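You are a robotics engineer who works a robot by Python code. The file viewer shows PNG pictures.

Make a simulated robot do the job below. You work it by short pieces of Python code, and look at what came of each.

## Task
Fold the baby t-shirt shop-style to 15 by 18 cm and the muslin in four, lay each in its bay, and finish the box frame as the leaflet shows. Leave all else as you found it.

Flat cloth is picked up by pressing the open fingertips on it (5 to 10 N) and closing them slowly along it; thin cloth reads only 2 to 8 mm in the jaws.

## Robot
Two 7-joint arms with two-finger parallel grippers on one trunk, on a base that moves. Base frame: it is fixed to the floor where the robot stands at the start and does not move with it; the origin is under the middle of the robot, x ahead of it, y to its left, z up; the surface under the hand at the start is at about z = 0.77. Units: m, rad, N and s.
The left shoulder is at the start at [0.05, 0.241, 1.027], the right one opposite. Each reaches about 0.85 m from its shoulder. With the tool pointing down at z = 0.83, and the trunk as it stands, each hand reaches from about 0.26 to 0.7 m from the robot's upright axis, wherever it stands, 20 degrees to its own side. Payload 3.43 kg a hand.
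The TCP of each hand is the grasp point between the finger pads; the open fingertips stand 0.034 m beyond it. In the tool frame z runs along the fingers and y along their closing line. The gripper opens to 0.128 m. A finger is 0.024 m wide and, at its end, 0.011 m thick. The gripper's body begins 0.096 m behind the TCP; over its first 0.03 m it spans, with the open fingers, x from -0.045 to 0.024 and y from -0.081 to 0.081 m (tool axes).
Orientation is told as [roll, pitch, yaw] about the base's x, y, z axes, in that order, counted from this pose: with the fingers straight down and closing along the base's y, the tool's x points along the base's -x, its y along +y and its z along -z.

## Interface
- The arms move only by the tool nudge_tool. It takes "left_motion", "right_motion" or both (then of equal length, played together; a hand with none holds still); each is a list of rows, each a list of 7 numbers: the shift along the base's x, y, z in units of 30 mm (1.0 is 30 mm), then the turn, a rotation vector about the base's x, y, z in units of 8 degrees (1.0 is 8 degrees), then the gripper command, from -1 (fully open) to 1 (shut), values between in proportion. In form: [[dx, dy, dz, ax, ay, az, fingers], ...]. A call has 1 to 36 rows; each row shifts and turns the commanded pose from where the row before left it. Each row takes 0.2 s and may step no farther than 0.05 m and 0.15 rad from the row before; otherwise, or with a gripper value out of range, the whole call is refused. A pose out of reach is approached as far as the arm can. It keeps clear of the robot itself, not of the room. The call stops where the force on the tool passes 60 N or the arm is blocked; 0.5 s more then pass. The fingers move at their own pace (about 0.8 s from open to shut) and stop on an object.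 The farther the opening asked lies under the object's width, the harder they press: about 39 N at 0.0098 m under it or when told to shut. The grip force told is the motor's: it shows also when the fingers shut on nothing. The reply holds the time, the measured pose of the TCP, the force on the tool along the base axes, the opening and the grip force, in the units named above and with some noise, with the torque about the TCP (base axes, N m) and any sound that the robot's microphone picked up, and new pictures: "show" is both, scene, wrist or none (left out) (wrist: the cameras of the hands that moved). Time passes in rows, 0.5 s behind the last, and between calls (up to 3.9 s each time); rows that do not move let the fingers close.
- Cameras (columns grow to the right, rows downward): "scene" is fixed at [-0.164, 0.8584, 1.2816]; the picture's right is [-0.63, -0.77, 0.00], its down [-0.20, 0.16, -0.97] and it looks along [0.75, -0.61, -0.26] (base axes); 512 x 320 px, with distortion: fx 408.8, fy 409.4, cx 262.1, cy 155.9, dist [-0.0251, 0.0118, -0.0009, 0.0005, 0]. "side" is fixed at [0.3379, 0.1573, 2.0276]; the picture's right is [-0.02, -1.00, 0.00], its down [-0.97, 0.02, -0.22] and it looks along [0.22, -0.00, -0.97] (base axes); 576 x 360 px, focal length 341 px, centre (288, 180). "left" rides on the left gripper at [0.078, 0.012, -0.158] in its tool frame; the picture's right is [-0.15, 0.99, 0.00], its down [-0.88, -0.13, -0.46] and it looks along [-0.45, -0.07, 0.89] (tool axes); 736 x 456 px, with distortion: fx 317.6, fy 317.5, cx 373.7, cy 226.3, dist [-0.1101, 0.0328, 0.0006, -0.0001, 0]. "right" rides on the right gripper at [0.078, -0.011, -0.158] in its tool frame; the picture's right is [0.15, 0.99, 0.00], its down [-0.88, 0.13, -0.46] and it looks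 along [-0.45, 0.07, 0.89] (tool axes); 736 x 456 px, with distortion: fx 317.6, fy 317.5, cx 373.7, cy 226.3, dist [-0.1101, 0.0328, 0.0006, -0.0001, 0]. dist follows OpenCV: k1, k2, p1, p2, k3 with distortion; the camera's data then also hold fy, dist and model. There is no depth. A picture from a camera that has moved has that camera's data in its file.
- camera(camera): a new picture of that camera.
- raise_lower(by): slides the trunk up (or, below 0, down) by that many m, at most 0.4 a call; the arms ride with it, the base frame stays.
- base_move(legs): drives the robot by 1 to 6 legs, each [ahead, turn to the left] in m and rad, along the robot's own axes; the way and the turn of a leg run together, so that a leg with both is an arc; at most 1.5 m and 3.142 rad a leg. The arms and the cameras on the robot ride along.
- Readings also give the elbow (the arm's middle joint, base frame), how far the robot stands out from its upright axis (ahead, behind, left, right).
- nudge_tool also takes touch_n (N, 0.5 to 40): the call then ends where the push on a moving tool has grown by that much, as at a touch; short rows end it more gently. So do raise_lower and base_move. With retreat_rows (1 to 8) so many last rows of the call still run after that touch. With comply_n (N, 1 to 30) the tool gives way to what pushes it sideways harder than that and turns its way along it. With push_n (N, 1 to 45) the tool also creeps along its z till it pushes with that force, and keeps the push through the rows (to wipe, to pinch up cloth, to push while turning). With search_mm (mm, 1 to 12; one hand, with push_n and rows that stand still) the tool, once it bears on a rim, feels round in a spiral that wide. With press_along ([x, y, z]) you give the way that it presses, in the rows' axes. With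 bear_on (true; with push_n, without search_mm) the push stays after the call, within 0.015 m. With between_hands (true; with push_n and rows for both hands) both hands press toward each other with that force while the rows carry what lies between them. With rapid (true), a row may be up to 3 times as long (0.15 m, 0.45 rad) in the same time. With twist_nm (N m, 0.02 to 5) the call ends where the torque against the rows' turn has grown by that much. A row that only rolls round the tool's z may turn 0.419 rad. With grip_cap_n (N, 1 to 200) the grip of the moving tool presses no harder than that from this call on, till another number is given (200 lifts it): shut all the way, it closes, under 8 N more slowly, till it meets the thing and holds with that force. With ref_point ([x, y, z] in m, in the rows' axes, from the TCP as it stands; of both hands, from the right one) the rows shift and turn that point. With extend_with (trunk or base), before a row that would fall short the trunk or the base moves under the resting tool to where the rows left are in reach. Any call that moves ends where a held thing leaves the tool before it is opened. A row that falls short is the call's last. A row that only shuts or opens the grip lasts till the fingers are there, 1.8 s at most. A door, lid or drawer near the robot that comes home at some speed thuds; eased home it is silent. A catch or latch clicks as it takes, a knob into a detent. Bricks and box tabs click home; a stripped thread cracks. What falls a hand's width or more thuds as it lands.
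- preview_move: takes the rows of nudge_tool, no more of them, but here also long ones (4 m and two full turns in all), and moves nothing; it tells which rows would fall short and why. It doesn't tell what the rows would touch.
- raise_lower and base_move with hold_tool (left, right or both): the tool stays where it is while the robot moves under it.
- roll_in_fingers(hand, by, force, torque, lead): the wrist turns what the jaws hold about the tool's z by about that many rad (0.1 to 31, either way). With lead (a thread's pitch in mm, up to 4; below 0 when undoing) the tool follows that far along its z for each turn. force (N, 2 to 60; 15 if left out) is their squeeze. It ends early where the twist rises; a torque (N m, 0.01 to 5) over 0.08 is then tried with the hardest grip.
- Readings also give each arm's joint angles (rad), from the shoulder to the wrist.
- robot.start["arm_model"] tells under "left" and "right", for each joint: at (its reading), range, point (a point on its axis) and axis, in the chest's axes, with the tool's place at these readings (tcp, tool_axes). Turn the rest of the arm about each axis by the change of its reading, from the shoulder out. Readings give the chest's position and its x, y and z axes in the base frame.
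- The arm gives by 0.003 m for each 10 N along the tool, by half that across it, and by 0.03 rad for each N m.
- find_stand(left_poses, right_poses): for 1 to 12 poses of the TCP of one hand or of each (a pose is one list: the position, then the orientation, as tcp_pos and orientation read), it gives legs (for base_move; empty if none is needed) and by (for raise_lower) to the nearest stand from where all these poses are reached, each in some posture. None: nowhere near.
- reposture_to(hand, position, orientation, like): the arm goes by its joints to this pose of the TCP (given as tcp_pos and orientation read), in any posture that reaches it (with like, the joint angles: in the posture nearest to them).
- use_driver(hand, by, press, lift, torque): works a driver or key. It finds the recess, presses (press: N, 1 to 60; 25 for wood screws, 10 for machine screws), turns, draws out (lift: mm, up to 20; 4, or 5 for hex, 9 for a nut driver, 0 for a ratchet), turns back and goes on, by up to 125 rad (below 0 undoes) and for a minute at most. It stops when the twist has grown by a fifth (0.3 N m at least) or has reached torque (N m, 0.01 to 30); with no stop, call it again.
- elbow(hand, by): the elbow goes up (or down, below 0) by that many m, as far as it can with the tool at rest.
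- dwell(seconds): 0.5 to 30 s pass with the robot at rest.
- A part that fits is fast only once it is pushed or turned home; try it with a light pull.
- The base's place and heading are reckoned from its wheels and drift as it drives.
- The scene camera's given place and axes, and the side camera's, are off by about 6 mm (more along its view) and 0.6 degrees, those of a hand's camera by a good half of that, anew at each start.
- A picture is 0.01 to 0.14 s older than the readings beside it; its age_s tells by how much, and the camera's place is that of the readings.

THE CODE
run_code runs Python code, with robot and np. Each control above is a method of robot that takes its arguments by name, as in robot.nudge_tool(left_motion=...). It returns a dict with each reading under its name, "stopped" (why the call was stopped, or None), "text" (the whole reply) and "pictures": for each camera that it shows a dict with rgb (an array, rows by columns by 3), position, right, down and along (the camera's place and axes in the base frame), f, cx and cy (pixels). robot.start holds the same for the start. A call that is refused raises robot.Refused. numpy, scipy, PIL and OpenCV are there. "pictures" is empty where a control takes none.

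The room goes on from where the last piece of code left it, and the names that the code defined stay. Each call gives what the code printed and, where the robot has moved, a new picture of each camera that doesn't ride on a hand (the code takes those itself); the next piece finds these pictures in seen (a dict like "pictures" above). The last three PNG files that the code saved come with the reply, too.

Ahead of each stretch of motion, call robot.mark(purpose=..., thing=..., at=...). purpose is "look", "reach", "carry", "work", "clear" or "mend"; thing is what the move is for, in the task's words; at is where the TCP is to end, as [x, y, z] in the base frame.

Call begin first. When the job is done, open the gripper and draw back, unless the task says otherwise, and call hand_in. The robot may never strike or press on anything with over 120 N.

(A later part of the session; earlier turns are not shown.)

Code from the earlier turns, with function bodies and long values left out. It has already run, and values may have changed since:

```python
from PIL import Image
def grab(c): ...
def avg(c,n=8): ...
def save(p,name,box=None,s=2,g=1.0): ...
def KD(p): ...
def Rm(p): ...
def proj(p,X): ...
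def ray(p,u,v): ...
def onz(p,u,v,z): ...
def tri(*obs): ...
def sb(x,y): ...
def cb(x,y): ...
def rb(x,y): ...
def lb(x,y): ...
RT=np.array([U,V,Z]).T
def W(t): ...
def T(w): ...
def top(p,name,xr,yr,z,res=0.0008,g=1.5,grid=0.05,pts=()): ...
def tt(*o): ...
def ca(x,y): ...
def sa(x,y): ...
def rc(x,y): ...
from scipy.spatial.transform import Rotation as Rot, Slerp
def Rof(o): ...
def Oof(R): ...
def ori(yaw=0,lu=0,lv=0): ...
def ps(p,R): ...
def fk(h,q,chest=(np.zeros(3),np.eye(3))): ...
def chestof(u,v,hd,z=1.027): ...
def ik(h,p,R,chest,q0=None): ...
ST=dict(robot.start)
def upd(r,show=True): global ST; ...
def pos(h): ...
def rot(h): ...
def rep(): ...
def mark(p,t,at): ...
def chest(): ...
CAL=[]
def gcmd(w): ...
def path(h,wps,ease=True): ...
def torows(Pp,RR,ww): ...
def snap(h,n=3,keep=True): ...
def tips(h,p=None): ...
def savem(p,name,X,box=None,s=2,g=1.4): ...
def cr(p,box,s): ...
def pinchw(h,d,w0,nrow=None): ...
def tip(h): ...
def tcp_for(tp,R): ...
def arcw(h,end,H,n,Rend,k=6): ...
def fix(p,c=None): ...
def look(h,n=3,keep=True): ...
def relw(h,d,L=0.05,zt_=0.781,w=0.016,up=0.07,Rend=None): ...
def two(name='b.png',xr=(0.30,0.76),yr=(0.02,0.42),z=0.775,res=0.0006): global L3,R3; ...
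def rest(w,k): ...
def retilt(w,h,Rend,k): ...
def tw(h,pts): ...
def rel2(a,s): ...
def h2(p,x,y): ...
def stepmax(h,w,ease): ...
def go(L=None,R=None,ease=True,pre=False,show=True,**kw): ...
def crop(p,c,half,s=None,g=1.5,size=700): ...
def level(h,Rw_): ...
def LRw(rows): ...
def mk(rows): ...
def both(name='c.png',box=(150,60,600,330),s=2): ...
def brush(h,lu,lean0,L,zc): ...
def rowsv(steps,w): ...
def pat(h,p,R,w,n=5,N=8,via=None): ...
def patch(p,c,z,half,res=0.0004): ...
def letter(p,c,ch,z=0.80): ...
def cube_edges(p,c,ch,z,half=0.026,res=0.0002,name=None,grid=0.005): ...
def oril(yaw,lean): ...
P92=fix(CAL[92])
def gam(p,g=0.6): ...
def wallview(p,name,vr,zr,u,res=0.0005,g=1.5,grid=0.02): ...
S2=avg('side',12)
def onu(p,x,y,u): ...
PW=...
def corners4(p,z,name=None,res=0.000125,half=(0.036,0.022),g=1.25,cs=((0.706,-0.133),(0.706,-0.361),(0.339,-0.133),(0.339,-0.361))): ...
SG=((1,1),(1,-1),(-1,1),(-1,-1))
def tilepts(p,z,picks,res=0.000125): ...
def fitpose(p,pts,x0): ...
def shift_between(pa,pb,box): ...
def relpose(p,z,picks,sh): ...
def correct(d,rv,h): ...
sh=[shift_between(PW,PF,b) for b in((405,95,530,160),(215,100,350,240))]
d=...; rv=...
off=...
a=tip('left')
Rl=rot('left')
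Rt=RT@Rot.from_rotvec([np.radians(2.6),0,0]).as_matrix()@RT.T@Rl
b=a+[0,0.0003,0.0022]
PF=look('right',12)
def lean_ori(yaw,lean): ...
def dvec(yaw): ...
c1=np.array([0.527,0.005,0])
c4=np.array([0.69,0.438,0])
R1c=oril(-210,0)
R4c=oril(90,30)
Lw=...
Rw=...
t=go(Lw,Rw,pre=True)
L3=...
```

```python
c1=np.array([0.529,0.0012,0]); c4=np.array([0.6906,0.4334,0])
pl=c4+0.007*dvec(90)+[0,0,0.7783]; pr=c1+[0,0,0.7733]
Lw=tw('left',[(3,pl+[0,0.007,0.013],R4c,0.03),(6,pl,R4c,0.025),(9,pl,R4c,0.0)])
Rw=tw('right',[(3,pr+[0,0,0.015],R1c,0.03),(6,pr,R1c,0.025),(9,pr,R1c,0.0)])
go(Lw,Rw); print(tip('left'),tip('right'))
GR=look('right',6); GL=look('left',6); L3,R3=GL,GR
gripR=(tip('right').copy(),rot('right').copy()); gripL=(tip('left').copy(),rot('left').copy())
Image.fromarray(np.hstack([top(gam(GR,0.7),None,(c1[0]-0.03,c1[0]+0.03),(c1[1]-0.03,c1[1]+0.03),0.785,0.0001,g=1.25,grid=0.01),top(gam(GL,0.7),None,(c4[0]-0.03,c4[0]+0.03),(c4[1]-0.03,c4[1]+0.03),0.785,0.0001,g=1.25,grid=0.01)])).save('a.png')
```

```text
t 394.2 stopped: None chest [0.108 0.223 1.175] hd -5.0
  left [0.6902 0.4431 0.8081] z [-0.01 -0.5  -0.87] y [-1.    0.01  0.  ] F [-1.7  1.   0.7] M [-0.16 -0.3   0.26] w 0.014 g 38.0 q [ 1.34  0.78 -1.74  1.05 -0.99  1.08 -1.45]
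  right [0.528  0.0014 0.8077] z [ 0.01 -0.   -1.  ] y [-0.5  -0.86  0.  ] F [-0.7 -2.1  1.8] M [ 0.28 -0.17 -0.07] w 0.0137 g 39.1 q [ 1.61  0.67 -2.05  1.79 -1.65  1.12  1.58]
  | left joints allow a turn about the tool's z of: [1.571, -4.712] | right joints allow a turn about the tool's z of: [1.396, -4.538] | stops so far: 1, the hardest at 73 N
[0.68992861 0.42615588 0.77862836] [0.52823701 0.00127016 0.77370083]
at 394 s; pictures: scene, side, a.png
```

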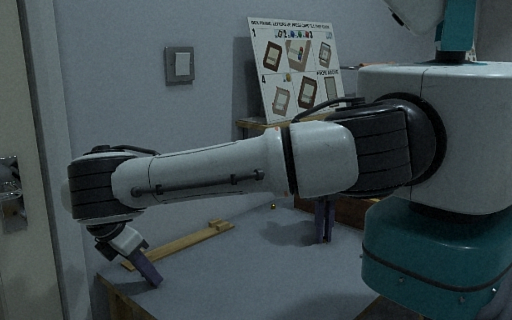

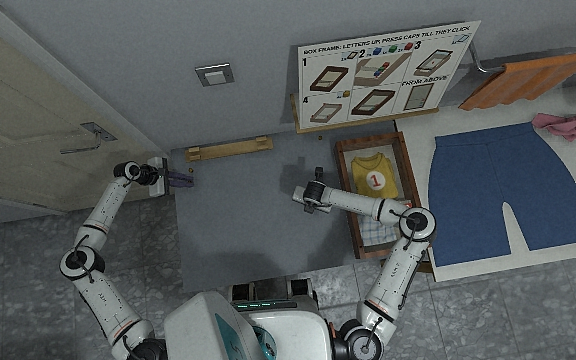

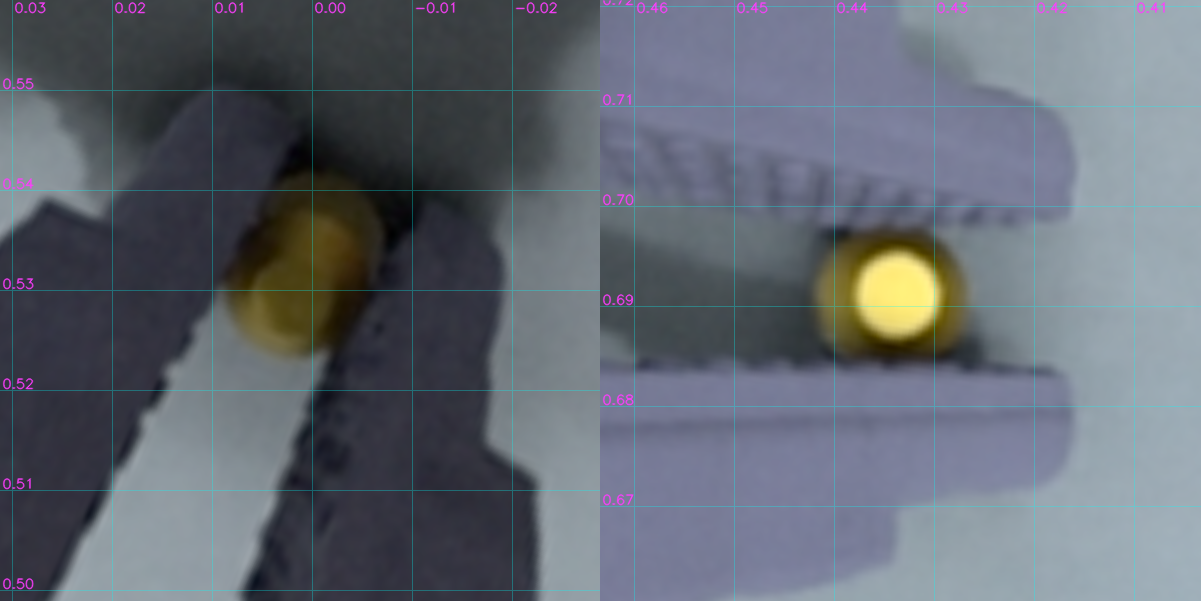

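```python
def inhand(h,captop):
    return rot(h).T@W(np.array(captop)-tip(h))
IH={'right':inhand('right',(0.5295,0.0016,0.785)),'left':inhand('left',(0.6911,0.4336,0.785))}; print(IH)
def captop(h): return tip(h)+T(rot(h)@IH[h])
def tip_for_cap(h,top_,R): return np.array(top_)-T(R@IH[h])
PIN={'FL':np.array([0.6945,-0.134,0.875]),'FR':np.array([0.6945,-0.363,0.875]),'NL':np.array([0.354,-0.1352,0.875]),'NR':np.array([0.3543,-0.363,0.875])}
RNL=oril(100,32-2)
hl=tip_for_cap('left',PIN['NL']+[0,0,0.015+0.012]-0.02*dvec(100),RNL); hr=tip_for_cap('right',PIN['NR']+[0,0,0.015+0.026],R1c)
Lw=tw('left',[(4,(0.675,0.415,0.82),R4c,0.0),(11,(0.53,0.20,0.90),oril(95,30),0.0),(18,(0.39,-0.04,0.915),RNL,0.0),(23,hl,RNL,0.0)])
Rw=tw('right',[(4,(0.522,-0.005,0.85),R1c,0.0),(8,(0.49,-0.09,0.91),R1c,0.0),(16,(0.385,-0.31,0.915),R1c,0.0),(23,hr,R1c,0.0)])
t=go(Lw,Rw,pre=True)
def pinview(h,p,pin,zc=None):
    ct=captop(h)
    a=top(gam(p,0.7),None,(pin[0]-0.02,pin[0]+0.02),(pin[1]-0.02,pin[1]+0.02),0.875,0.00008,g=1.2,grid=0.005,pts=[pin])
    b=top(gam(p,0.7),None,(ct[0]-0.02,ct[0]+0.02),(ct[1]-0.02,ct[1]+0.02),ct[2],0.00008,g=1.2,grid=0,pts=[ct])
    return np.hstack([a[:500,:500],b[:500,:500]])
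if 'every row' in t:
    mark('carry','brass caps',tcp_for(hr-[0,0,0.034],R1c)); go(Lw,Rw)
    R3=look('right',8); L3=look('left',8); print(captop('right'),captop('left'))
    Image.fromarray(np.vstack([pinview('right',R3,PIN['NR']),pinview('left',L3,PIN['NL'])])).save('a.png')
    both('c.png',(240,100,500,300),3)
```

```text
{'right': array([ 0.00100439, -0.00092071, -0.01129241]), 'left': array([-0.00328139, -0.00108304, -0.00924361])}
preview (23 rows): left hand would fall short: row 20, 21, 22, 23 (row 20: the arm would meet the robot's body; short by 0.005 m and 0.0 rad; no clear posture reaches the last pose from here; it does with the tool turned by [-0.227, 0.087, -0.087] rad about the base axes; with extend_with the robot looks for a place from which the rows are in reach)
at 394 s; pictures: scene, side
```

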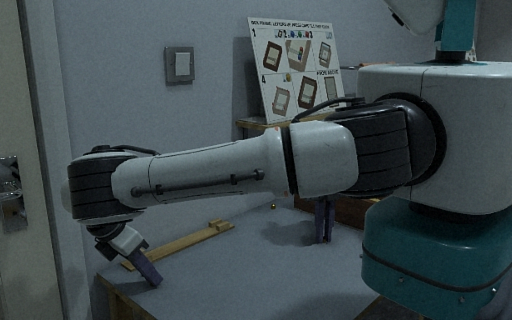

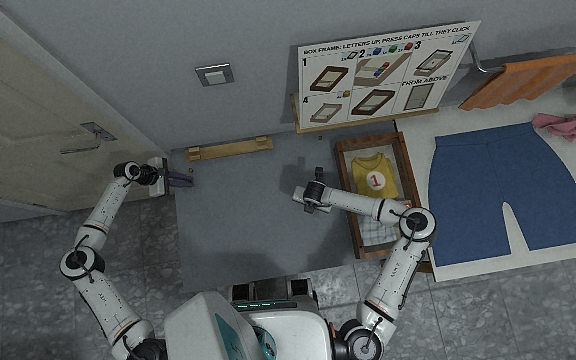

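```python
for yw in (80,70,60,50,40):
    RNL=oril(yw,30)
    hl=tip_for_cap('left',PIN['NL']+[0,0,0.015+0.012]-0.02*dvec(yw),RNL); fl=tip_for_cap('left',PIN['NL']+[0,0,0.007],RNL)
    Lp=[(4,(0.675,0.415,0.82),R4c,0.0),(11,(0.54,0.20,0.90),oril((90+yw)/2,30),0.0),(18,(0.405,-0.04,0.915),RNL,0.0),(23,hl,RNL,0.0)]
    print(yw); t=go(tw('left',Lp+[(26,fl,RNL,0.0)]),Rw+[(26,None,None,0.0)],pre=True)
    if 'every row' in t: break
Lw=tw('left',Lp); ywNL=yw
if 'every row' in t:
    mark('carry','brass caps',tcp_for(hr-[0,0,0.034],R1c)); go(Lw,Rw)
    R3=look('right',8); L3=look('left',8); print(captop('right'),captop('left'))
    Image.fromarray(np.vstack([pinview('right',R3,PIN['NR']),pinview('left',L3,PIN['NL'])])).save('a.png')
    both('c.png',(240,100,500,300),3)
```

```text
80
preview (26 rows): left hand would fall short: row 21, 22, 23, 24, 25, 26 (row 21: the arm would meet the robot's body; short by 0.004 m and 0.0 rad; no clear posture reaches the last pose from here; it does with the tool turned by [-0.262, 0.0, 0.0] rad about the base axes; with extend_with the robot looks for a place from which the rows are in reach)
70
preview (26 rows): left hand would fall short: row 22, 23, 24, 25, 26 (row 22: the arm would meet the robot's body; short by 0.017 m and 0.0 rad; no clear posture reaches the last pose from here; it does with the tool turned by [-0.419, -0.244, 0.192] rad about the base axes; with extend_with the robot looks for a place from which the rows are in reach)
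60
preview (26 rows): left hand would fall short: row 21, 22, 23, 24, 25, 26 (row 21: the arm would meet the robot's body; short by 0.008 m and 0.0 rad; no clear posture reaches the last pose from here; it does with the tool turned by [-0.471, -0.157, 0.192] rad about the base axes; with extend_with the robot looks for a place from which the rows are in reach)
50
preview (26 rows): left hand would fall short: row 21, 22, 23, 24, 25, 26 (row 21: the arm would meet the robot's body; short by 0.02 m and 0.0 rad; no clear posture reaches the last pose from here; it does with the tool turned by [-0.489, -0.087, 0.192] rad about the base axes; with extend_with the robot looks for a place from which the rows are in reach)
40
preview (26 rows): left hand would fall short: row 20, 21, 22, 23, 24, 25, 26 (row 20: the arm would meet the robot's body; short by 0.023 m and 0.0 rad; no clear posture reaches the last pose from here; it does with the tool turned by [-0.489, 0.0, 0.192] rad about the base axes; with extend_with the robot looks for a place from which the rows are in reach)
at 394 s; pictures: scene, side
```

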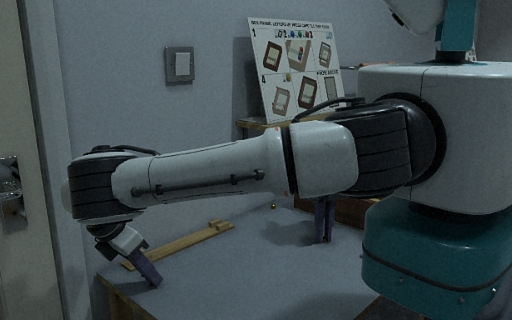

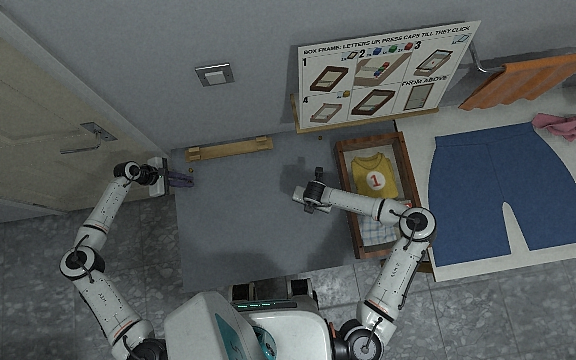

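```python
Lw=tw('left',[(4,(0.675,0.415,0.82),R4c,0.0),(14,(0.57,0.25,0.895),oril(92,30),0.0),(23,(0.50,0.14,0.915),oril(92,30),0.0)])
t=go(Lw,Rw,pre=True)
if 'every row' in t:
    mark('carry','brass caps',tcp_for(hr-[0,0,0.034],R1c)); go(Lw,Rw)
    R3=look('right',8); print(captop('right'))
    Image.fromarray(pinview('right',R3,PIN['NR'])).save('a.png'); save(gam(R3,0.7),'c.png',(240,100,500,300),3,1.2)
    for yw in (100,90,75):
        RNL=oril(yw,30); fl=tip_for_cap('left',PIN['NL']+[0,0,0.007],RNL)
        print(yw); go(tw('left',[(8,(0.40,-0.04,0.915),RNL,0.0),(13,fl+[0,0.01,0.02],RNL,0.0),(16,fl,RNL,0.0)]),None,pre=True)
```

```text
preview (23 rows): every row is in reach
t 399.3 stopped: None chest [0.108 0.223 1.175] hd -5.0
  left [0.4994 0.1564 0.9448] z [ 0.02 -0.5  -0.87] y [-1.   -0.04 -0.  ] F [-3.4 -0.9  1.4] M [ 0.17 -0.63  0.33] w 0.014 g 38.6 q [ 1.76  0.49 -1.87  1.99 -1.51  0.79  0.02]
  right [ 0.3532 -0.3631  0.9388] z [ 0.  0. -1.] y [-0.49 -0.87 -0.  ] F [-1.9  1.   2.5] M [-0.05 -0.2   0.15] w 0.0137 g 39.2 q [ 2.04  1.84 -1.93  1.83 -1.66  1.69  0.44]
  | left joints allow a turn about the tool's z of: [2.967, -4.189] | right joints allow a turn about the tool's z of: [2.443, -3.316] | stops so far: 1, the hardest at 73 N
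[ 0.35454708 -0.36272366  0.91609528]
100
preview (16 rows): left hand would fall short: row 10, 11, 12, 13 (row 10: the arm would meet the robot's body; short by 0.003 m and 0.0 rad; no clear posture reaches the last pose from here; it does with the tool turned by [-0.506, -0.157, 0.0] rad about the base axes; with extend_with the robot looks for a place from which the rows are in reach)
90
preview (16 rows): left hand would fall short: row 11, 12, 13 (row 11: the arm would meet the robot's body; short by 0.017 m and 0.0 rad; no clear posture reaches the last pose from here; it does with the tool turned by [-0.262, -0.035, 0.0] rad about the base axes; with extend_with the robot looks for a place from which the rows are in reach)
75
preview (16 rows): left hand would fall short: row 11, 12, 13, 14, 15, 16 (row 11: the arm would meet the robot's body; short by 0.009 m and 0.0 rad; no clear posture reaches the last pose from here; it does with the tool turned by [-0.262, 0.035, 0.0] rad about the base axes; with extend_with the robot looks for a place from which the rows are in reach)
at 399 s; pictures: scene, side, a.png, c.png
```

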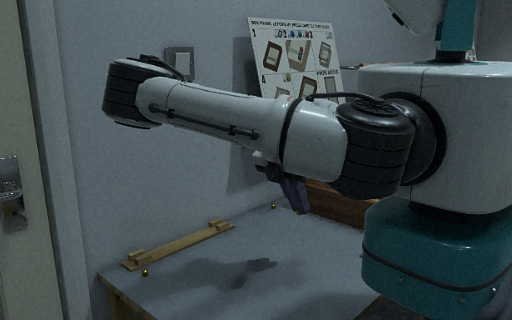

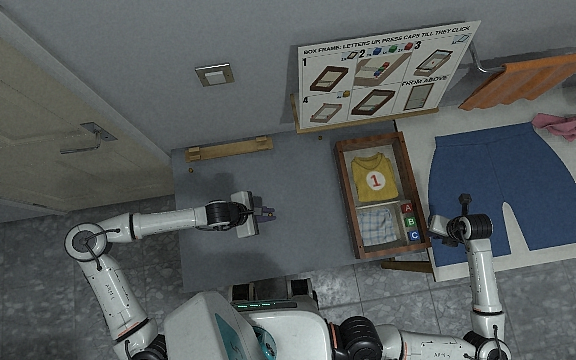

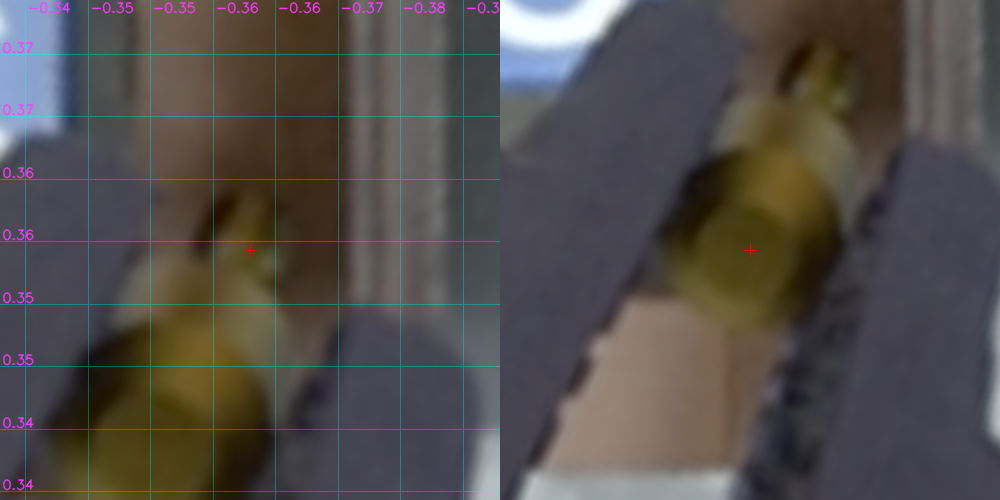

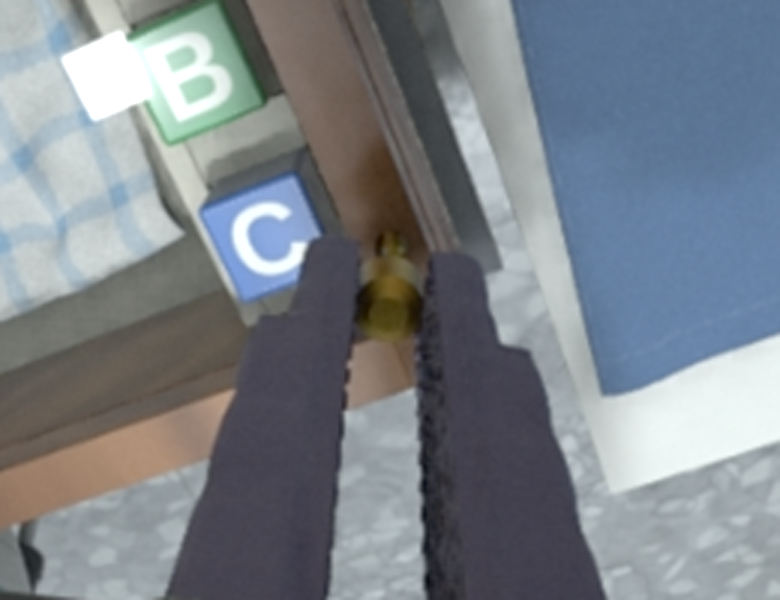

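```python
a=tip('right'); b=a+[0.0002,-0.0005,0]
mark('work','brass cap',tcp_for((b[0],b[1],0.871),R1c))
go(None,tw('right',[(4,(b[0],b[1],0.883),R1c,0.0),(12,(b[0],b[1],0.869),R1c,0.0)]),touch_n=7); print(captop('right'),'bottom',captop('right')[2]-0.015)
R3=look('right',4); save(gam(R3,0.7),'c.png',(290,130,450,270),5,1.2)
```

```text
t 401.5 stopped: stopped in row 8 (right hand): the force on the tool changed by as much as was asked; the commanded pose now lies on the row's line, as far along as the tool got chest [0.108 0.223 1.175] hd -5.0
  left [0.4993 0.1567 0.9446] z [ 0.02 -0.5  -0.87] y [-1.   -0.04 -0.  ] F [-3.4 -1.9  0.7] M [ 0.3  -0.7   0.37] w 0.014 g 38.5 q [ 1.76  0.49 -1.87  1.99 -1.51  0.79  0.02]
  right [ 0.354  -0.3637  0.9132] z [ 0.  0. -1.] y [-0.5  -0.87 -0.  ] F [-2.6  0.6  3.8] M [-0.1  -0.48 -0.03] w 0.0137 g 38.9 q [ 2.    1.84 -1.98  1.82 -1.67  1.6   0.44]
  | right joints allow a turn about the tool's z of: [2.443, -3.316] | stops so far: 1, the hardest at 73 N | stopped in row 8 (right hand): the force on the tool changed by as much as was asked; the commanded pose now lies on the row's line, as far along as the tool got
[ 0.3553573  -0.36338026  0.8904943 ] bottom 0.8754942998470993
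at 402 s; pictures: scene, side, c.png
```

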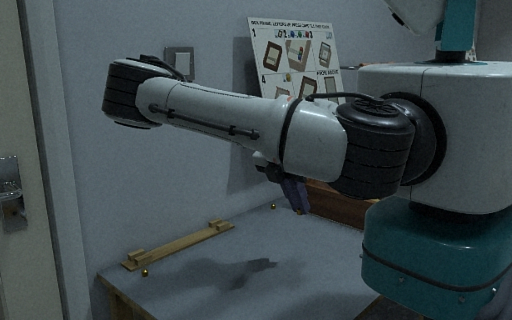

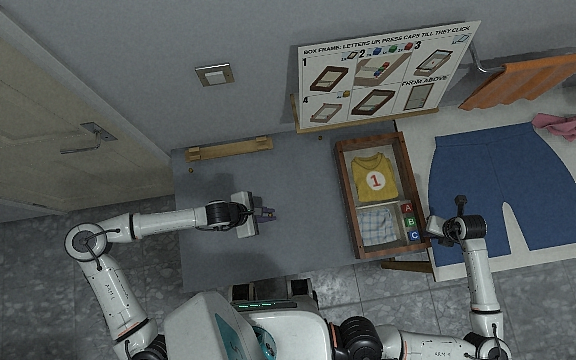

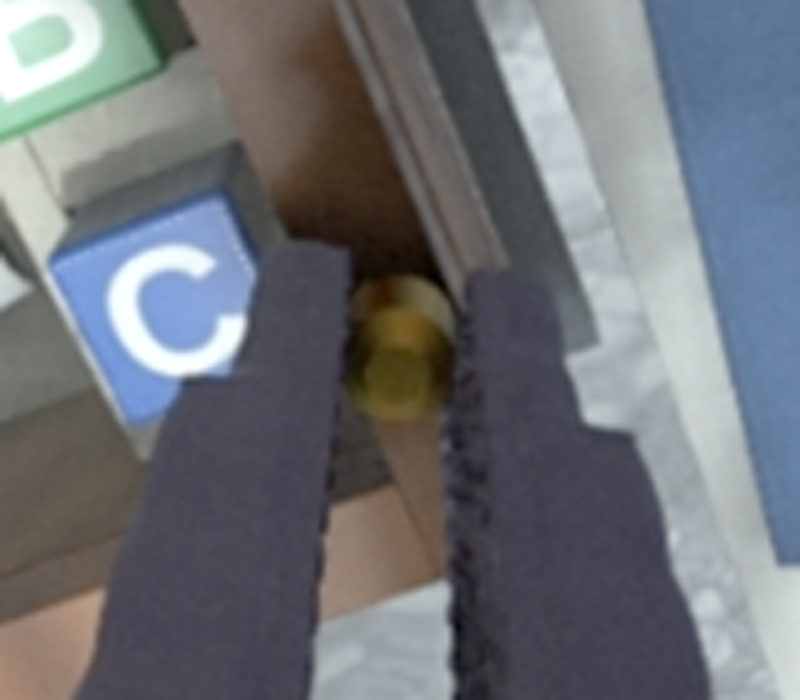

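```python
r=robot.nudge_tool(right_motion=rowsv([(-0.001,0.0002,0)],0.0)); upd(r,False); print(captop('right')-[0,0,0.015],T(ST['right_contact_force']).round(1))
r=robot.nudge_tool(right_motion=[[0,0,0,0,0,0,1.0]]*4,push_n=35,search_mm=3,press_along=[0,0,-1]); upd(r); print('bottom',captop('right')-[0,0,0.015])
R3=look('right',4); save(gam(R3,0.7),'c.png',(290,130,450,270),5,1.2)
```

```text
[ 0.35446158 -0.36403675  0.87539528] [-2.7  0.7  2.8]
t 411.0 stopped: stopped in row 4 (right hand): it sank and bears again, or is held from two sides; the commanded pose is now the measured one chest [0.107 0.224 1.175] hd -5.0
  left [0.4992 0.1569 0.945 ] z [ 0.02 -0.5  -0.87] y [-1.   -0.04 -0.  ] F [-0.6  0.4 -0.5] M [-0.15 -0.22  0.14] w 0.014 g 39.0 q [ 1.76  0.49 -1.87  1.99 -1.51  0.79  0.02]
  right [ 0.3502 -0.3588  0.9019] z [-0.01 -0.02 -1.  ] y [-0.51 -0.86  0.02] F [-2.3  0.1  2.8] M [ 0.44 -0.07 -0.08] w 0.0137 g 38.7 q [ 1.92  1.84 -1.96  1.85 -1.69  1.56  0.48]
  | right joints allow a turn about the tool's z of: [2.443, -3.491] | the right tool went since the first touch: [-0.0025, 0.0045, -0.0041] | heard: snap | stops so far: 1, the hardest at 73 N | stopped in row 4 (right hand): it sank and bears again, or is held from two sides; the commanded pose is now the measured one
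bottom [ 0.3512787 -0.3589953  0.8641793]
at 411 s; pictures: scene, side, c.png
```

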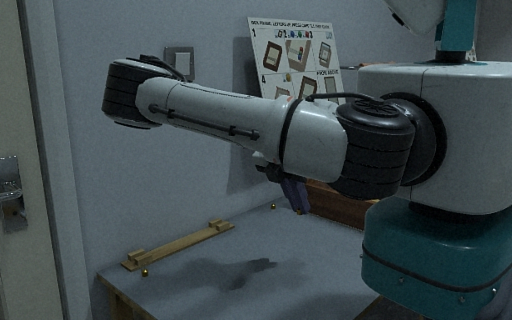

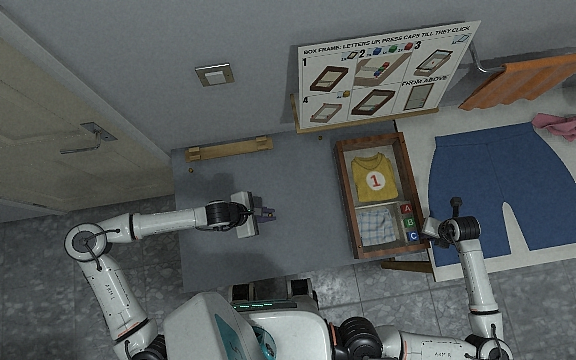

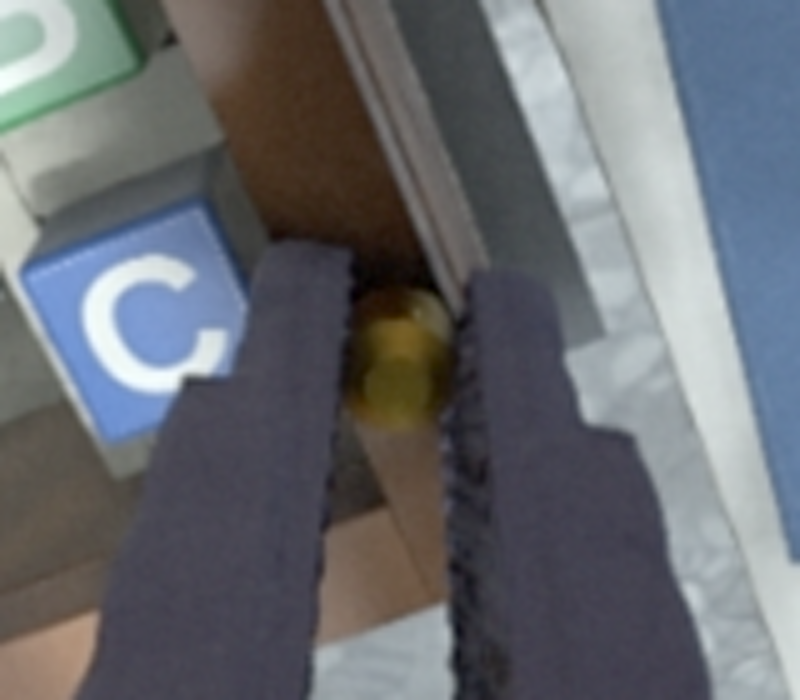

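```python
Pb=fix(CAL[-2]); R3=look('right',8,False)
Image.fromarray(np.hstack([top(gam(p,0.7),None,(0.31,0.49),(-0.39,-0.29),0.867,0.0002,g=1.2,grid=0.01) for p in (Pb,R3)])).save('a.png')
S3=avg('side',12); L3=look('left',4,False)
Image.fromarray(np.hstack([top(p,None,(0.28,0.78),(-0.42,-0.08),0.86,0.0006,grid=0.05) for p in (S2,S3)])).save('b.png')
print(tip('right'))
```

```text
[ 0.3498347  -0.35951655  0.86790906]
at 411 s; pictures: a.png, b.png
```

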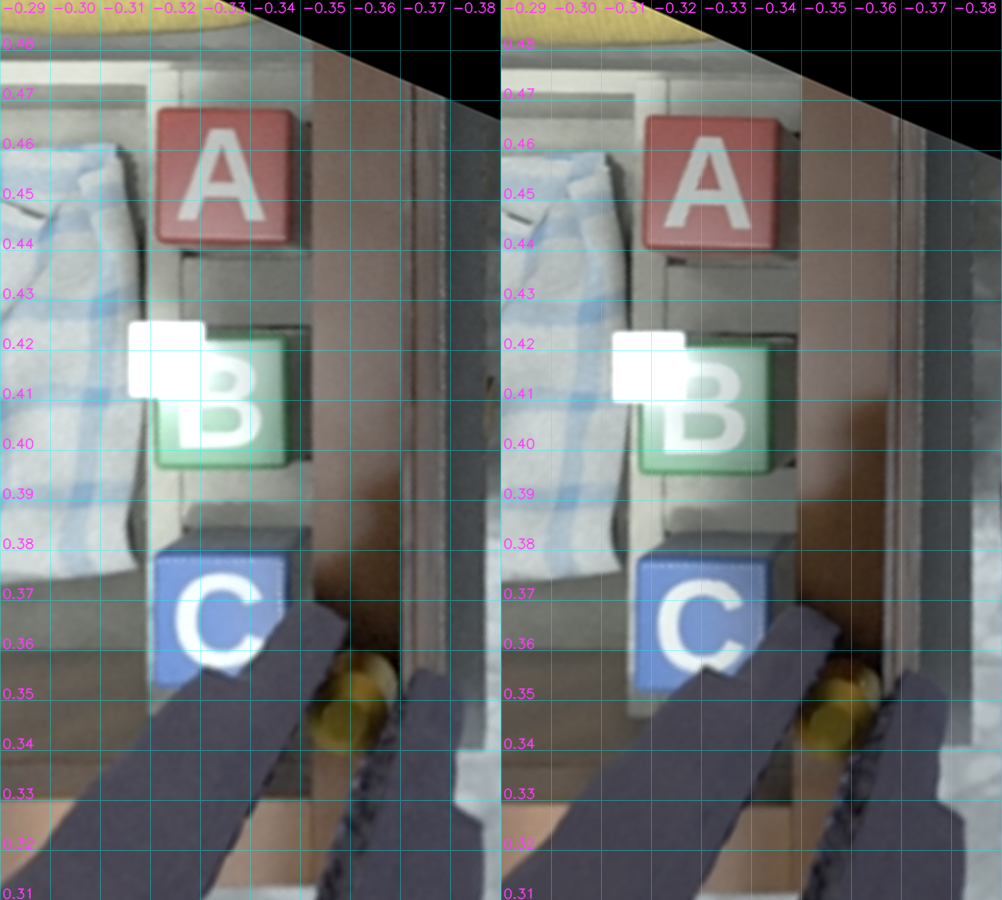

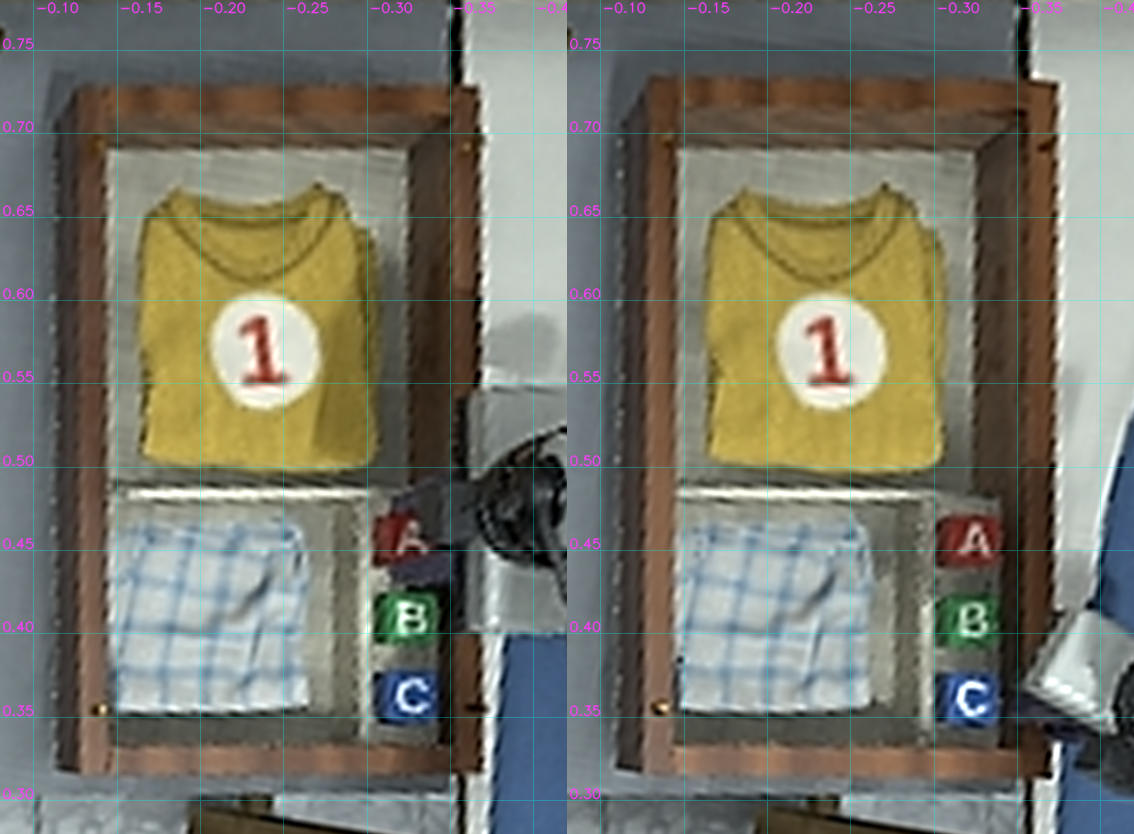

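```python
def pullcheck(h,dz=0.0022):
    z0=tip(h)[2]; f0=T(ST[h+'_contact_force'])
    r=robot.nudge_tool(**{h+'_motion':rowsv([(0,0,dz/2),(0,0,dz/2),(0,0,0),(0,0,0)],0.0)}); upd(r,False)
    print('pull: rose mm',round((tip(h)[2]-z0)*1000,2),'force',f0.round(1),'->',T(ST[h+'_contact_force']).round(1),'w',ST[h+'_grip_width'],[l for l in ST['text'].split('\n') if 'heard' in l])
pullcheck('right')
R3=look('right',4,False); save(gam(R3,0.7),'c.png',(290,130,450,270),5,1.2)
```

```text
pull: rose mm -0.0 force [-2.3  0.1  2.8] -> [-1.8  0.7 -2.7] w 0.0137 []
at 412 s; pictures: scene, side, c.png
```

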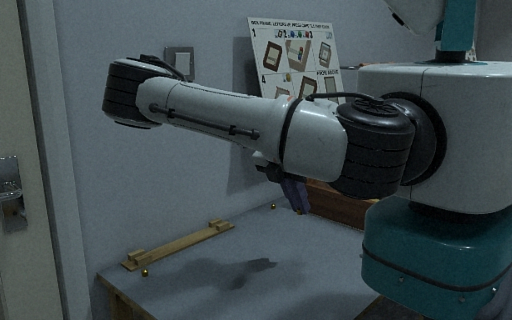

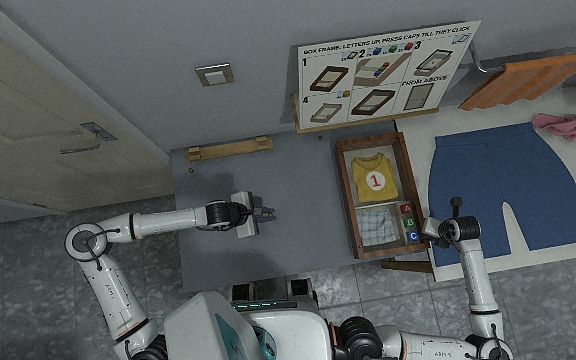

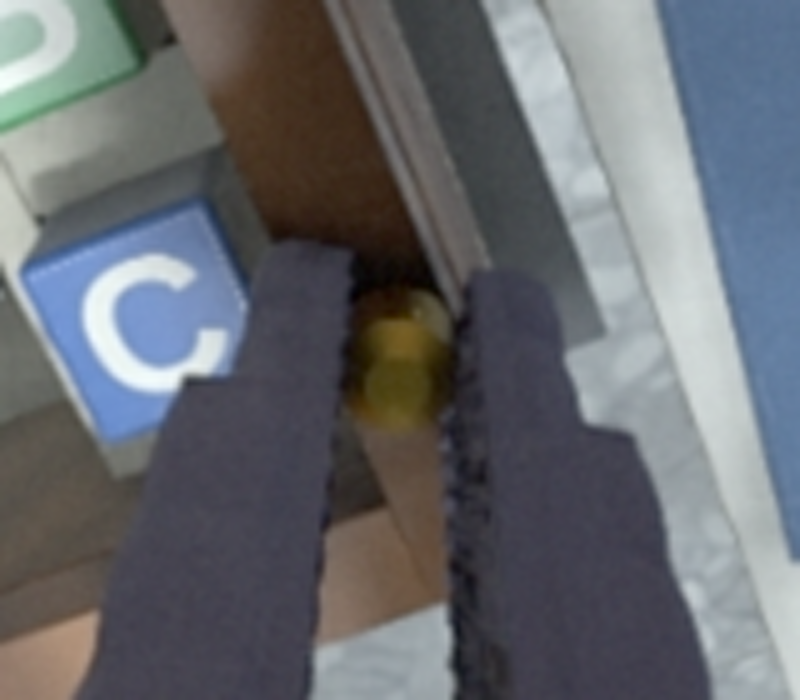

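```python
def pose(tp,R): return [float(x) for x in np.r_[W(tcp_for(tp,R)),Oof(R)]]
c2=np.array([0.785,-0.08,0]); c3=np.array([0.738,0.425,0])
RP=[pose(c2+[0,0,0.78],oril(-210,45)),pose(PIN['FR'],oril(-210,45))]
for nm,LP in (('NL',[pose(PIN['NL'],oril(100,30))]),('NL+FL',[pose(PIN['NL'],oril(100,30)),pose(PIN['FL'],oril(131,45)),pose(c3+[0,0,0.78],oril(140,45))]),('FL30+NL45',[pose(PIN['FL'],oril(131,30)),pose(PIN['NL'],oril(100,45))])):
    print(nm,robot.find_stand(left_poses=LP,right_poses=RP))
for hd,u0,cz in((-5,0.108,1.175),(-20,0.095,1.175),(-20,0.095,1.125)):
    c=chestof(u0,0.225,hd,cz); print(hd,cz)
    for nm,h,p_,R_,q0 in [('NL','left',PIN['NL'],oril(100,30),[1.7,0,-1.9,1.2,-1.5,0.8,0]),('FL45','left',PIN['FL'],oril(131,45),[1.7,0,-1.9,1.,-1.5,0.8,0]),('c2','right',c2+[0,0,0.78],oril(-210,45),[1.6,0.4,-2,1.2,-2,1.1,1.8]),('FR','right',PIN['FR'],oril(-210,45),[1.6,1,-2,1.2,-2,1.1,1.2])]:
        q,e,er,el=ik(h,tcp_for(p_,R_),R_,c,np.array(q0,float)); print('  ',nm,q.round(2),round(e,4),round(er,3),el.round(2))
top(S3,'a.png',(-0.25,0.45),(-0.2,0.65),0.15,0.001,grid=0.1)
```

```text
NL {'stopped': None, 'text': 'legs: [[0.0, -1.571], [0.075, 0.0], [0.0, 1.571]]\nby: -0.2', 'legs': [[0.0, -1.571], [0.075, 0.0], [0.0, 1.571]], 'by': -0.2, 'pictures': {}}
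NL+FL {'stopped': None, 'text': 'legs: [[0.0, -1.571], [0.075, 0.0], [0.0, 1.571]]\nby: -0.2', 'legs': [[0.0, -1.571], [0.075, 0.0], [0.0, 1.571]], 'by': -0.2, 'pictures': {}}
FL30+NL45 {'stopped': None, 'text': 'legs: [[0.0, -1.571], [0.15, 0.0], [0.0, 1.571]]\nby: -0.1', 'legs': [[0.0, -1.571], [0.15, 0.0], [0.0, 1.571]], 'by': -0.1, 'pictures': {}}
-5 1.175
   NL [ 1.2  -0.37 -1.57  1.49 -2.21  1.13  0.57] 0.0047 0.099 [0.43 0.31 1.07]
   FL45 [ 1.28 -0.37 -1.57  0.72 -2.21  0.6   0.54] 0.0092 0.115 [0.44 0.31 1.09]
   c2 [ 1.48  0.35 -2.16  1.2  -2.38  0.95  1.85] 0.0 0.0 [ 0.42 -0.14  1.14]
   FR [ 1.6   1.17 -1.96  1.48 -2.31  0.74  1.21] 0.0 0.0 [ 0.25 -0.31  1.17]
-20 1.175
   NL [ 1.66 -0.23 -1.85  1.6  -1.94  0.93  0.97] 0.0 0.0 [0.47 0.25 1.2 ]
   FL45 [ 1.52 -0.08 -1.9   0.98 -2.05  0.66  0.92] 0.0 0.0 [0.5  0.29 1.15]
   c2 [ 1.35 -0.15 -2.11  0.56 -2.15  0.77  1.43] 0.0 0.0 [ 0.36 -0.06  1.1 ]
   FR [ 1.54  0.65 -1.92  1.09 -2.11  0.67  1.03] 0.0 0.0 [ 0.24 -0.27  1.16]
-20 1.125
   NL [ 1.81 -0.22 -1.81  1.62 -1.78  0.92  0.94] 0.0 0.0 [0.47 0.25 1.19]
   FL45 [ 1.63 -0.06 -1.91  1.03 -1.94  0.7   0.89] 0.0 0.0 [0.5  0.29 1.14]
   c2 [ 1.47 -0.07 -2.08  0.75 -2.13  0.86  1.45] 0.0 0.0 [ 0.36 -0.09  1.08]
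   FR [ 1.63  0.68 -1.9   1.14 -2.04  0.75  0.96] 0.0 0.0 [ 0.24 -0.27  1.13]
at 412 s; pictures: scene, side, a.png
```

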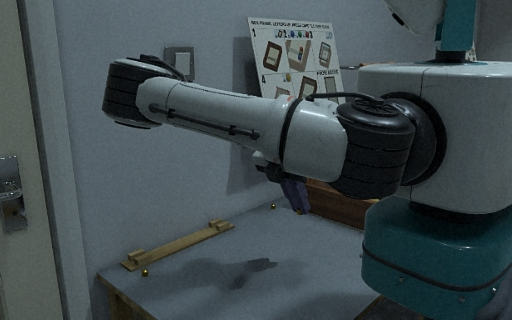

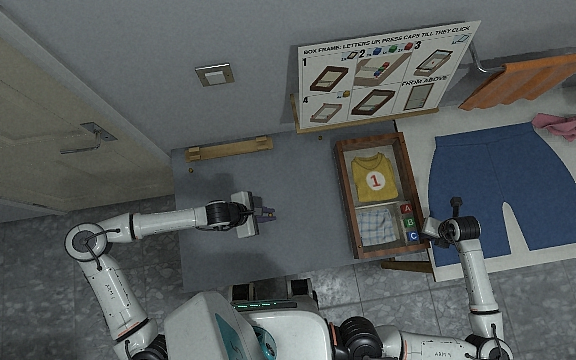

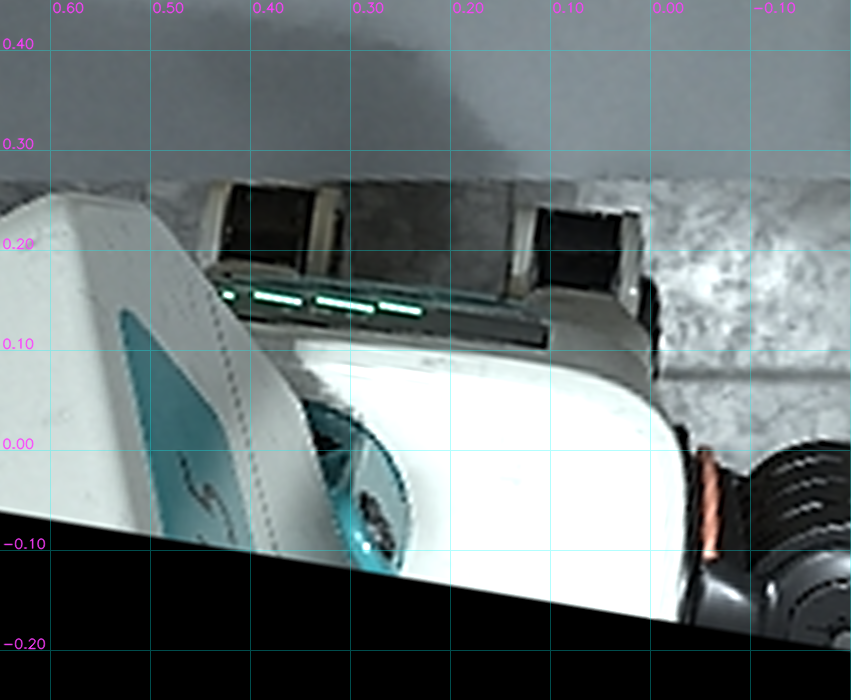

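```python
q_=T(onz(*cr(P92,(0,0),1.3)(507,115),0.785)); print(q_)
c2=np.array([q_[0],q_[1],0]); R2c=oril(-210,45); d2=dvec(-210)
p2=c2+0.007*d2+[0,0,0.7810]
a=tip('right'); Rr=rot('right')
mark('clear','brass cap',a+[0,0,0.08])
Rw=tw('right',[(1,a+[0,0,-0.001],Rr,0.022),(3,a+[0,0,0.001],Rr,0.024),(6,a+[0.005,0.003,0.04],R1c,0.026)])
go(None,Rw,show=False)
R3=look('right',4); save(gam(R3,0.7),'c.png',(290,130,450,270),5,1.2)
Rw=tw('right',[(7,(0.50,-0.17,0.92),oril(-210,20),0.03),(13,(0.65,-0.03,0.885),oril(-210,38),0.032),(17,p2-0.075*d2+[0,0,0.04],R2c,0.032),(21,p2-0.035*d2+[0,0,0.016],R2c,0.032)])
t=go(None,Rw,pre=True)
if 'every row' in t:
    mark('reach','brass cap',tcp_for(p2,R2c)); go(None,Rw)
    R3=look('right',6); save(gam(R3,0.75),'b.png',None,1.3,1.2)
    top(gam(R3,0.75),'a.png',(c2[0]-0.03,c2[0]+0.03),(c2[1]-0.03,c2[1]+0.03),0.785,0.0001,g=1.25,grid=0.01,pts=[c2])
```

```text
[ 0.78582773 -0.08347011  0.785     ]
preview (21 rows): every row is in reach
t 418.3 stopped: None chest [0.108 0.223 1.176] hd -5.0
  left [0.4993 0.1567 0.9446] z [ 0.02 -0.5  -0.87] y [-1.   -0.04 -0.  ] F [-2.3 -0.4 -1.5] M [-0.04 -0.57  0.25] w 0.014 g 38.2 q [ 1.76  0.49 -1.87  1.99 -1.51  0.79  0.02]
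  right [ 0.7408 -0.0571  0.8204] z [ 0.61 -0.35 -0.71] y [-0.5  -0.86 -0.  ] F [ 1.3  1.  -0.4] M [-0.44  0.37 -0.07] w 0.0317 g 0.1 q [ 1.47  0.43 -2.05  1.36 -2.46  1.08  1.85]
  | right joints allow a turn about the tool's z of: [1.571, -5.061] | stops so far: 1, the hardest at 73 N
at 418 s; pictures: scene, side, c.png, b.png, a.png
```

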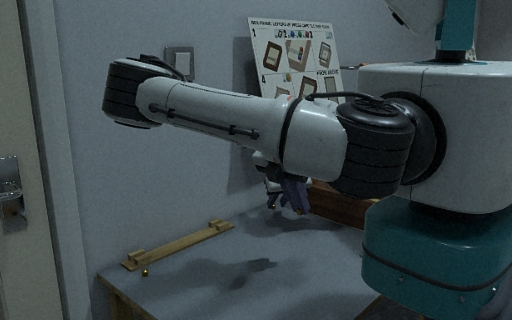

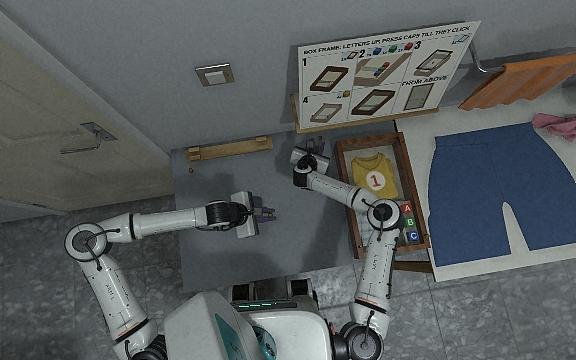

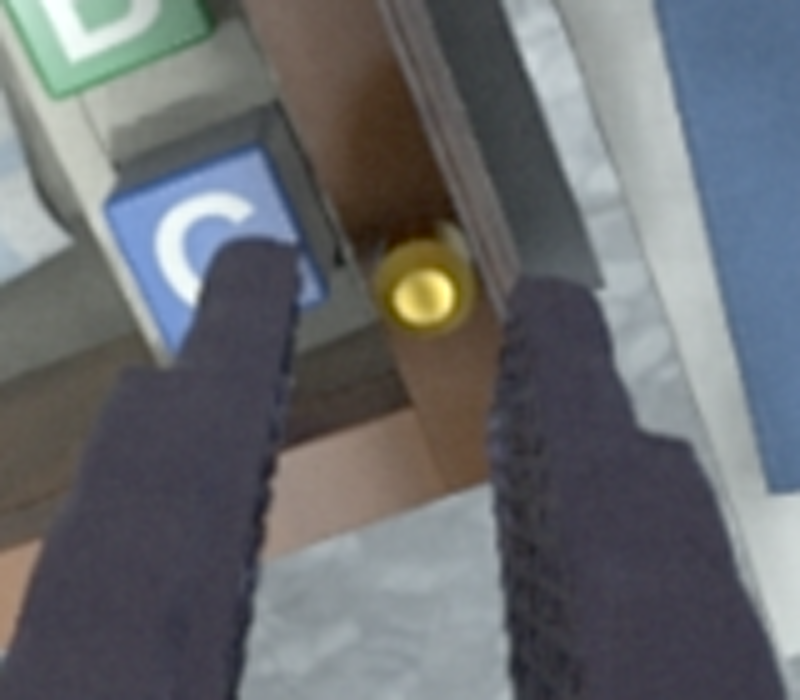

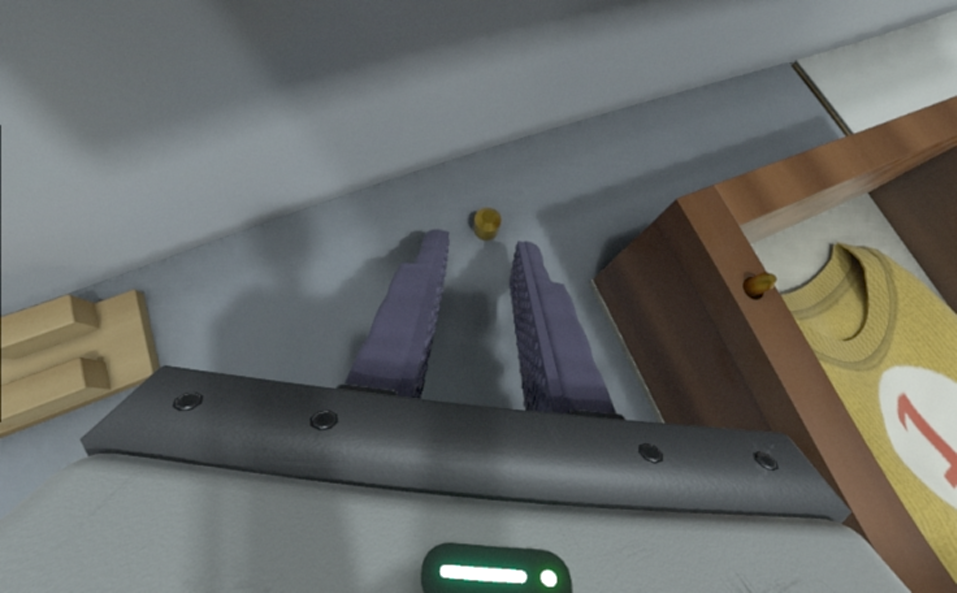

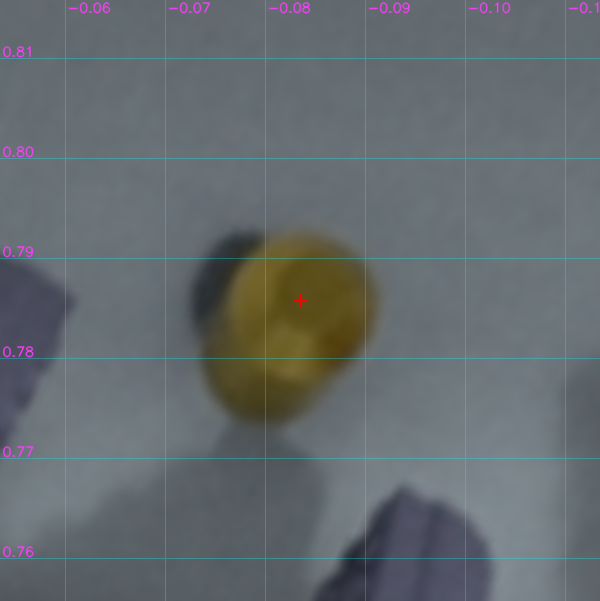

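```python
c2=np.array([0.7866,-0.0847,0]); p2=c2+0.0065*d2+[0,0,0.7810]
go(None,tw('right',[(3,p2-0.012*d2+[0,0,0.005],R2c,0.03),(6,p2,R2c,0.025),(9,p2,R2c,0.0)])); print(tip('right'))
GR=look('right',6); ctp=c2+[0,0,0.785]; IH['right']=inhand('right',ctp); print(IH['right'])
top(gam(GR,0.7),'b.png',(c2[0]-0.02,c2[0]+0.02),(c2[1]-0.02,c2[1]+0.02),0.785,0.00008,g=1.25,grid=0,pts=[ctp])
if 0.012<ST['right_grip_width']<0.016:
    hr=tip_for_cap('right',PIN['FR']+[0,0,0.015+0.012]-0.018*d2,R2c)
    Rw=tw('right',[(2,p2-0.012*d2+[0,0,0.010],R2c,0.0),(6,p2-0.085*d2+[0,0,0.04],R2c,0.0),(10,(0.66,-0.06,0.90),R2c,0.0),(17,(0.665,-0.29,0.912),R2c,0.0),(22,hr,R2c,0.0)])
    t=go(None,Rw,pre=True)
    if 'every row' in t:
        mark('carry','brass cap',tcp_for(tip_for_cap('right',PIN['FR']+[0,0,0.007],R2c),R2c)); go(None,Rw)
        R3=look('right',8); print(captop('right'))
        Image.fromarray(pinview('right',R3,PIN['FR'])).save('a.png'); save(gam(R3,0.7),'c.png',(240,100,500,300),3,1.2)
```

```text
t 421.0 stopped: None chest [0.108 0.223 1.176] hd -5.0
  left [0.4993 0.1566 0.9446] z [ 0.02 -0.5  -0.87] y [-1.   -0.04 -0.  ] F [-2.7 -0.5 -1.4] M [ 0.02 -0.65  0.3 ] w 0.014 g 37.8 q [ 1.76  0.49 -1.87  1.99 -1.51  0.79  0.02]
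  right [ 0.771  -0.0763  0.805 ] z [ 0.62 -0.35 -0.7 ] y [-0.49 -0.87 -0.  ] F [0.7 1.4 1.7] M [-0.26  0.48  0.01] w 0.014 g 37.7 q [ 1.43  0.38 -2.06  1.17 -2.43  0.96  1.78]
  | right joints allow a turn about the tool's z of: [1.571, -4.887] | stops so far: 1, the hardest at 73 N
[ 0.79195291 -0.08818955  0.78104517]
[-0.00168758 -0.00039302 -0.00731224]
preview (22 rows): every row is in reach
t 425.7 stopped: None chest [0.108 0.223 1.176] hd -5.0
  left [0.4993 0.1566 0.9445] z [ 0.02 -0.5  -0.87] y [-1.   -0.04 -0.  ] F [-3.7  0.2 -1.4] M [-0.06 -0.79  0.27] w 0.014 g 38.8 q [ 1.76  0.49 -1.87  1.99 -1.51  0.79  0.02]
  right [ 0.6632 -0.3462  0.9223] z [ 0.61 -0.36 -0.7 ] y [-0.5  -0.86 -0.  ] F [ 0.8  0.9 -2. ] M [-0.3   0.08 -0.06] w 0.014 g 37.9 q [ 1.81  1.19 -2.17  1.57 -2.29  0.76  1.26]
  | right joints allow a turn about the tool's z of: [1.92, -4.363] | stops so far: 1, the hardest at 73 N
[ 0.67873774 -0.35470747  0.9023    ]
at 426 s; pictures: scene, side, b.png, a.png, c.png
```

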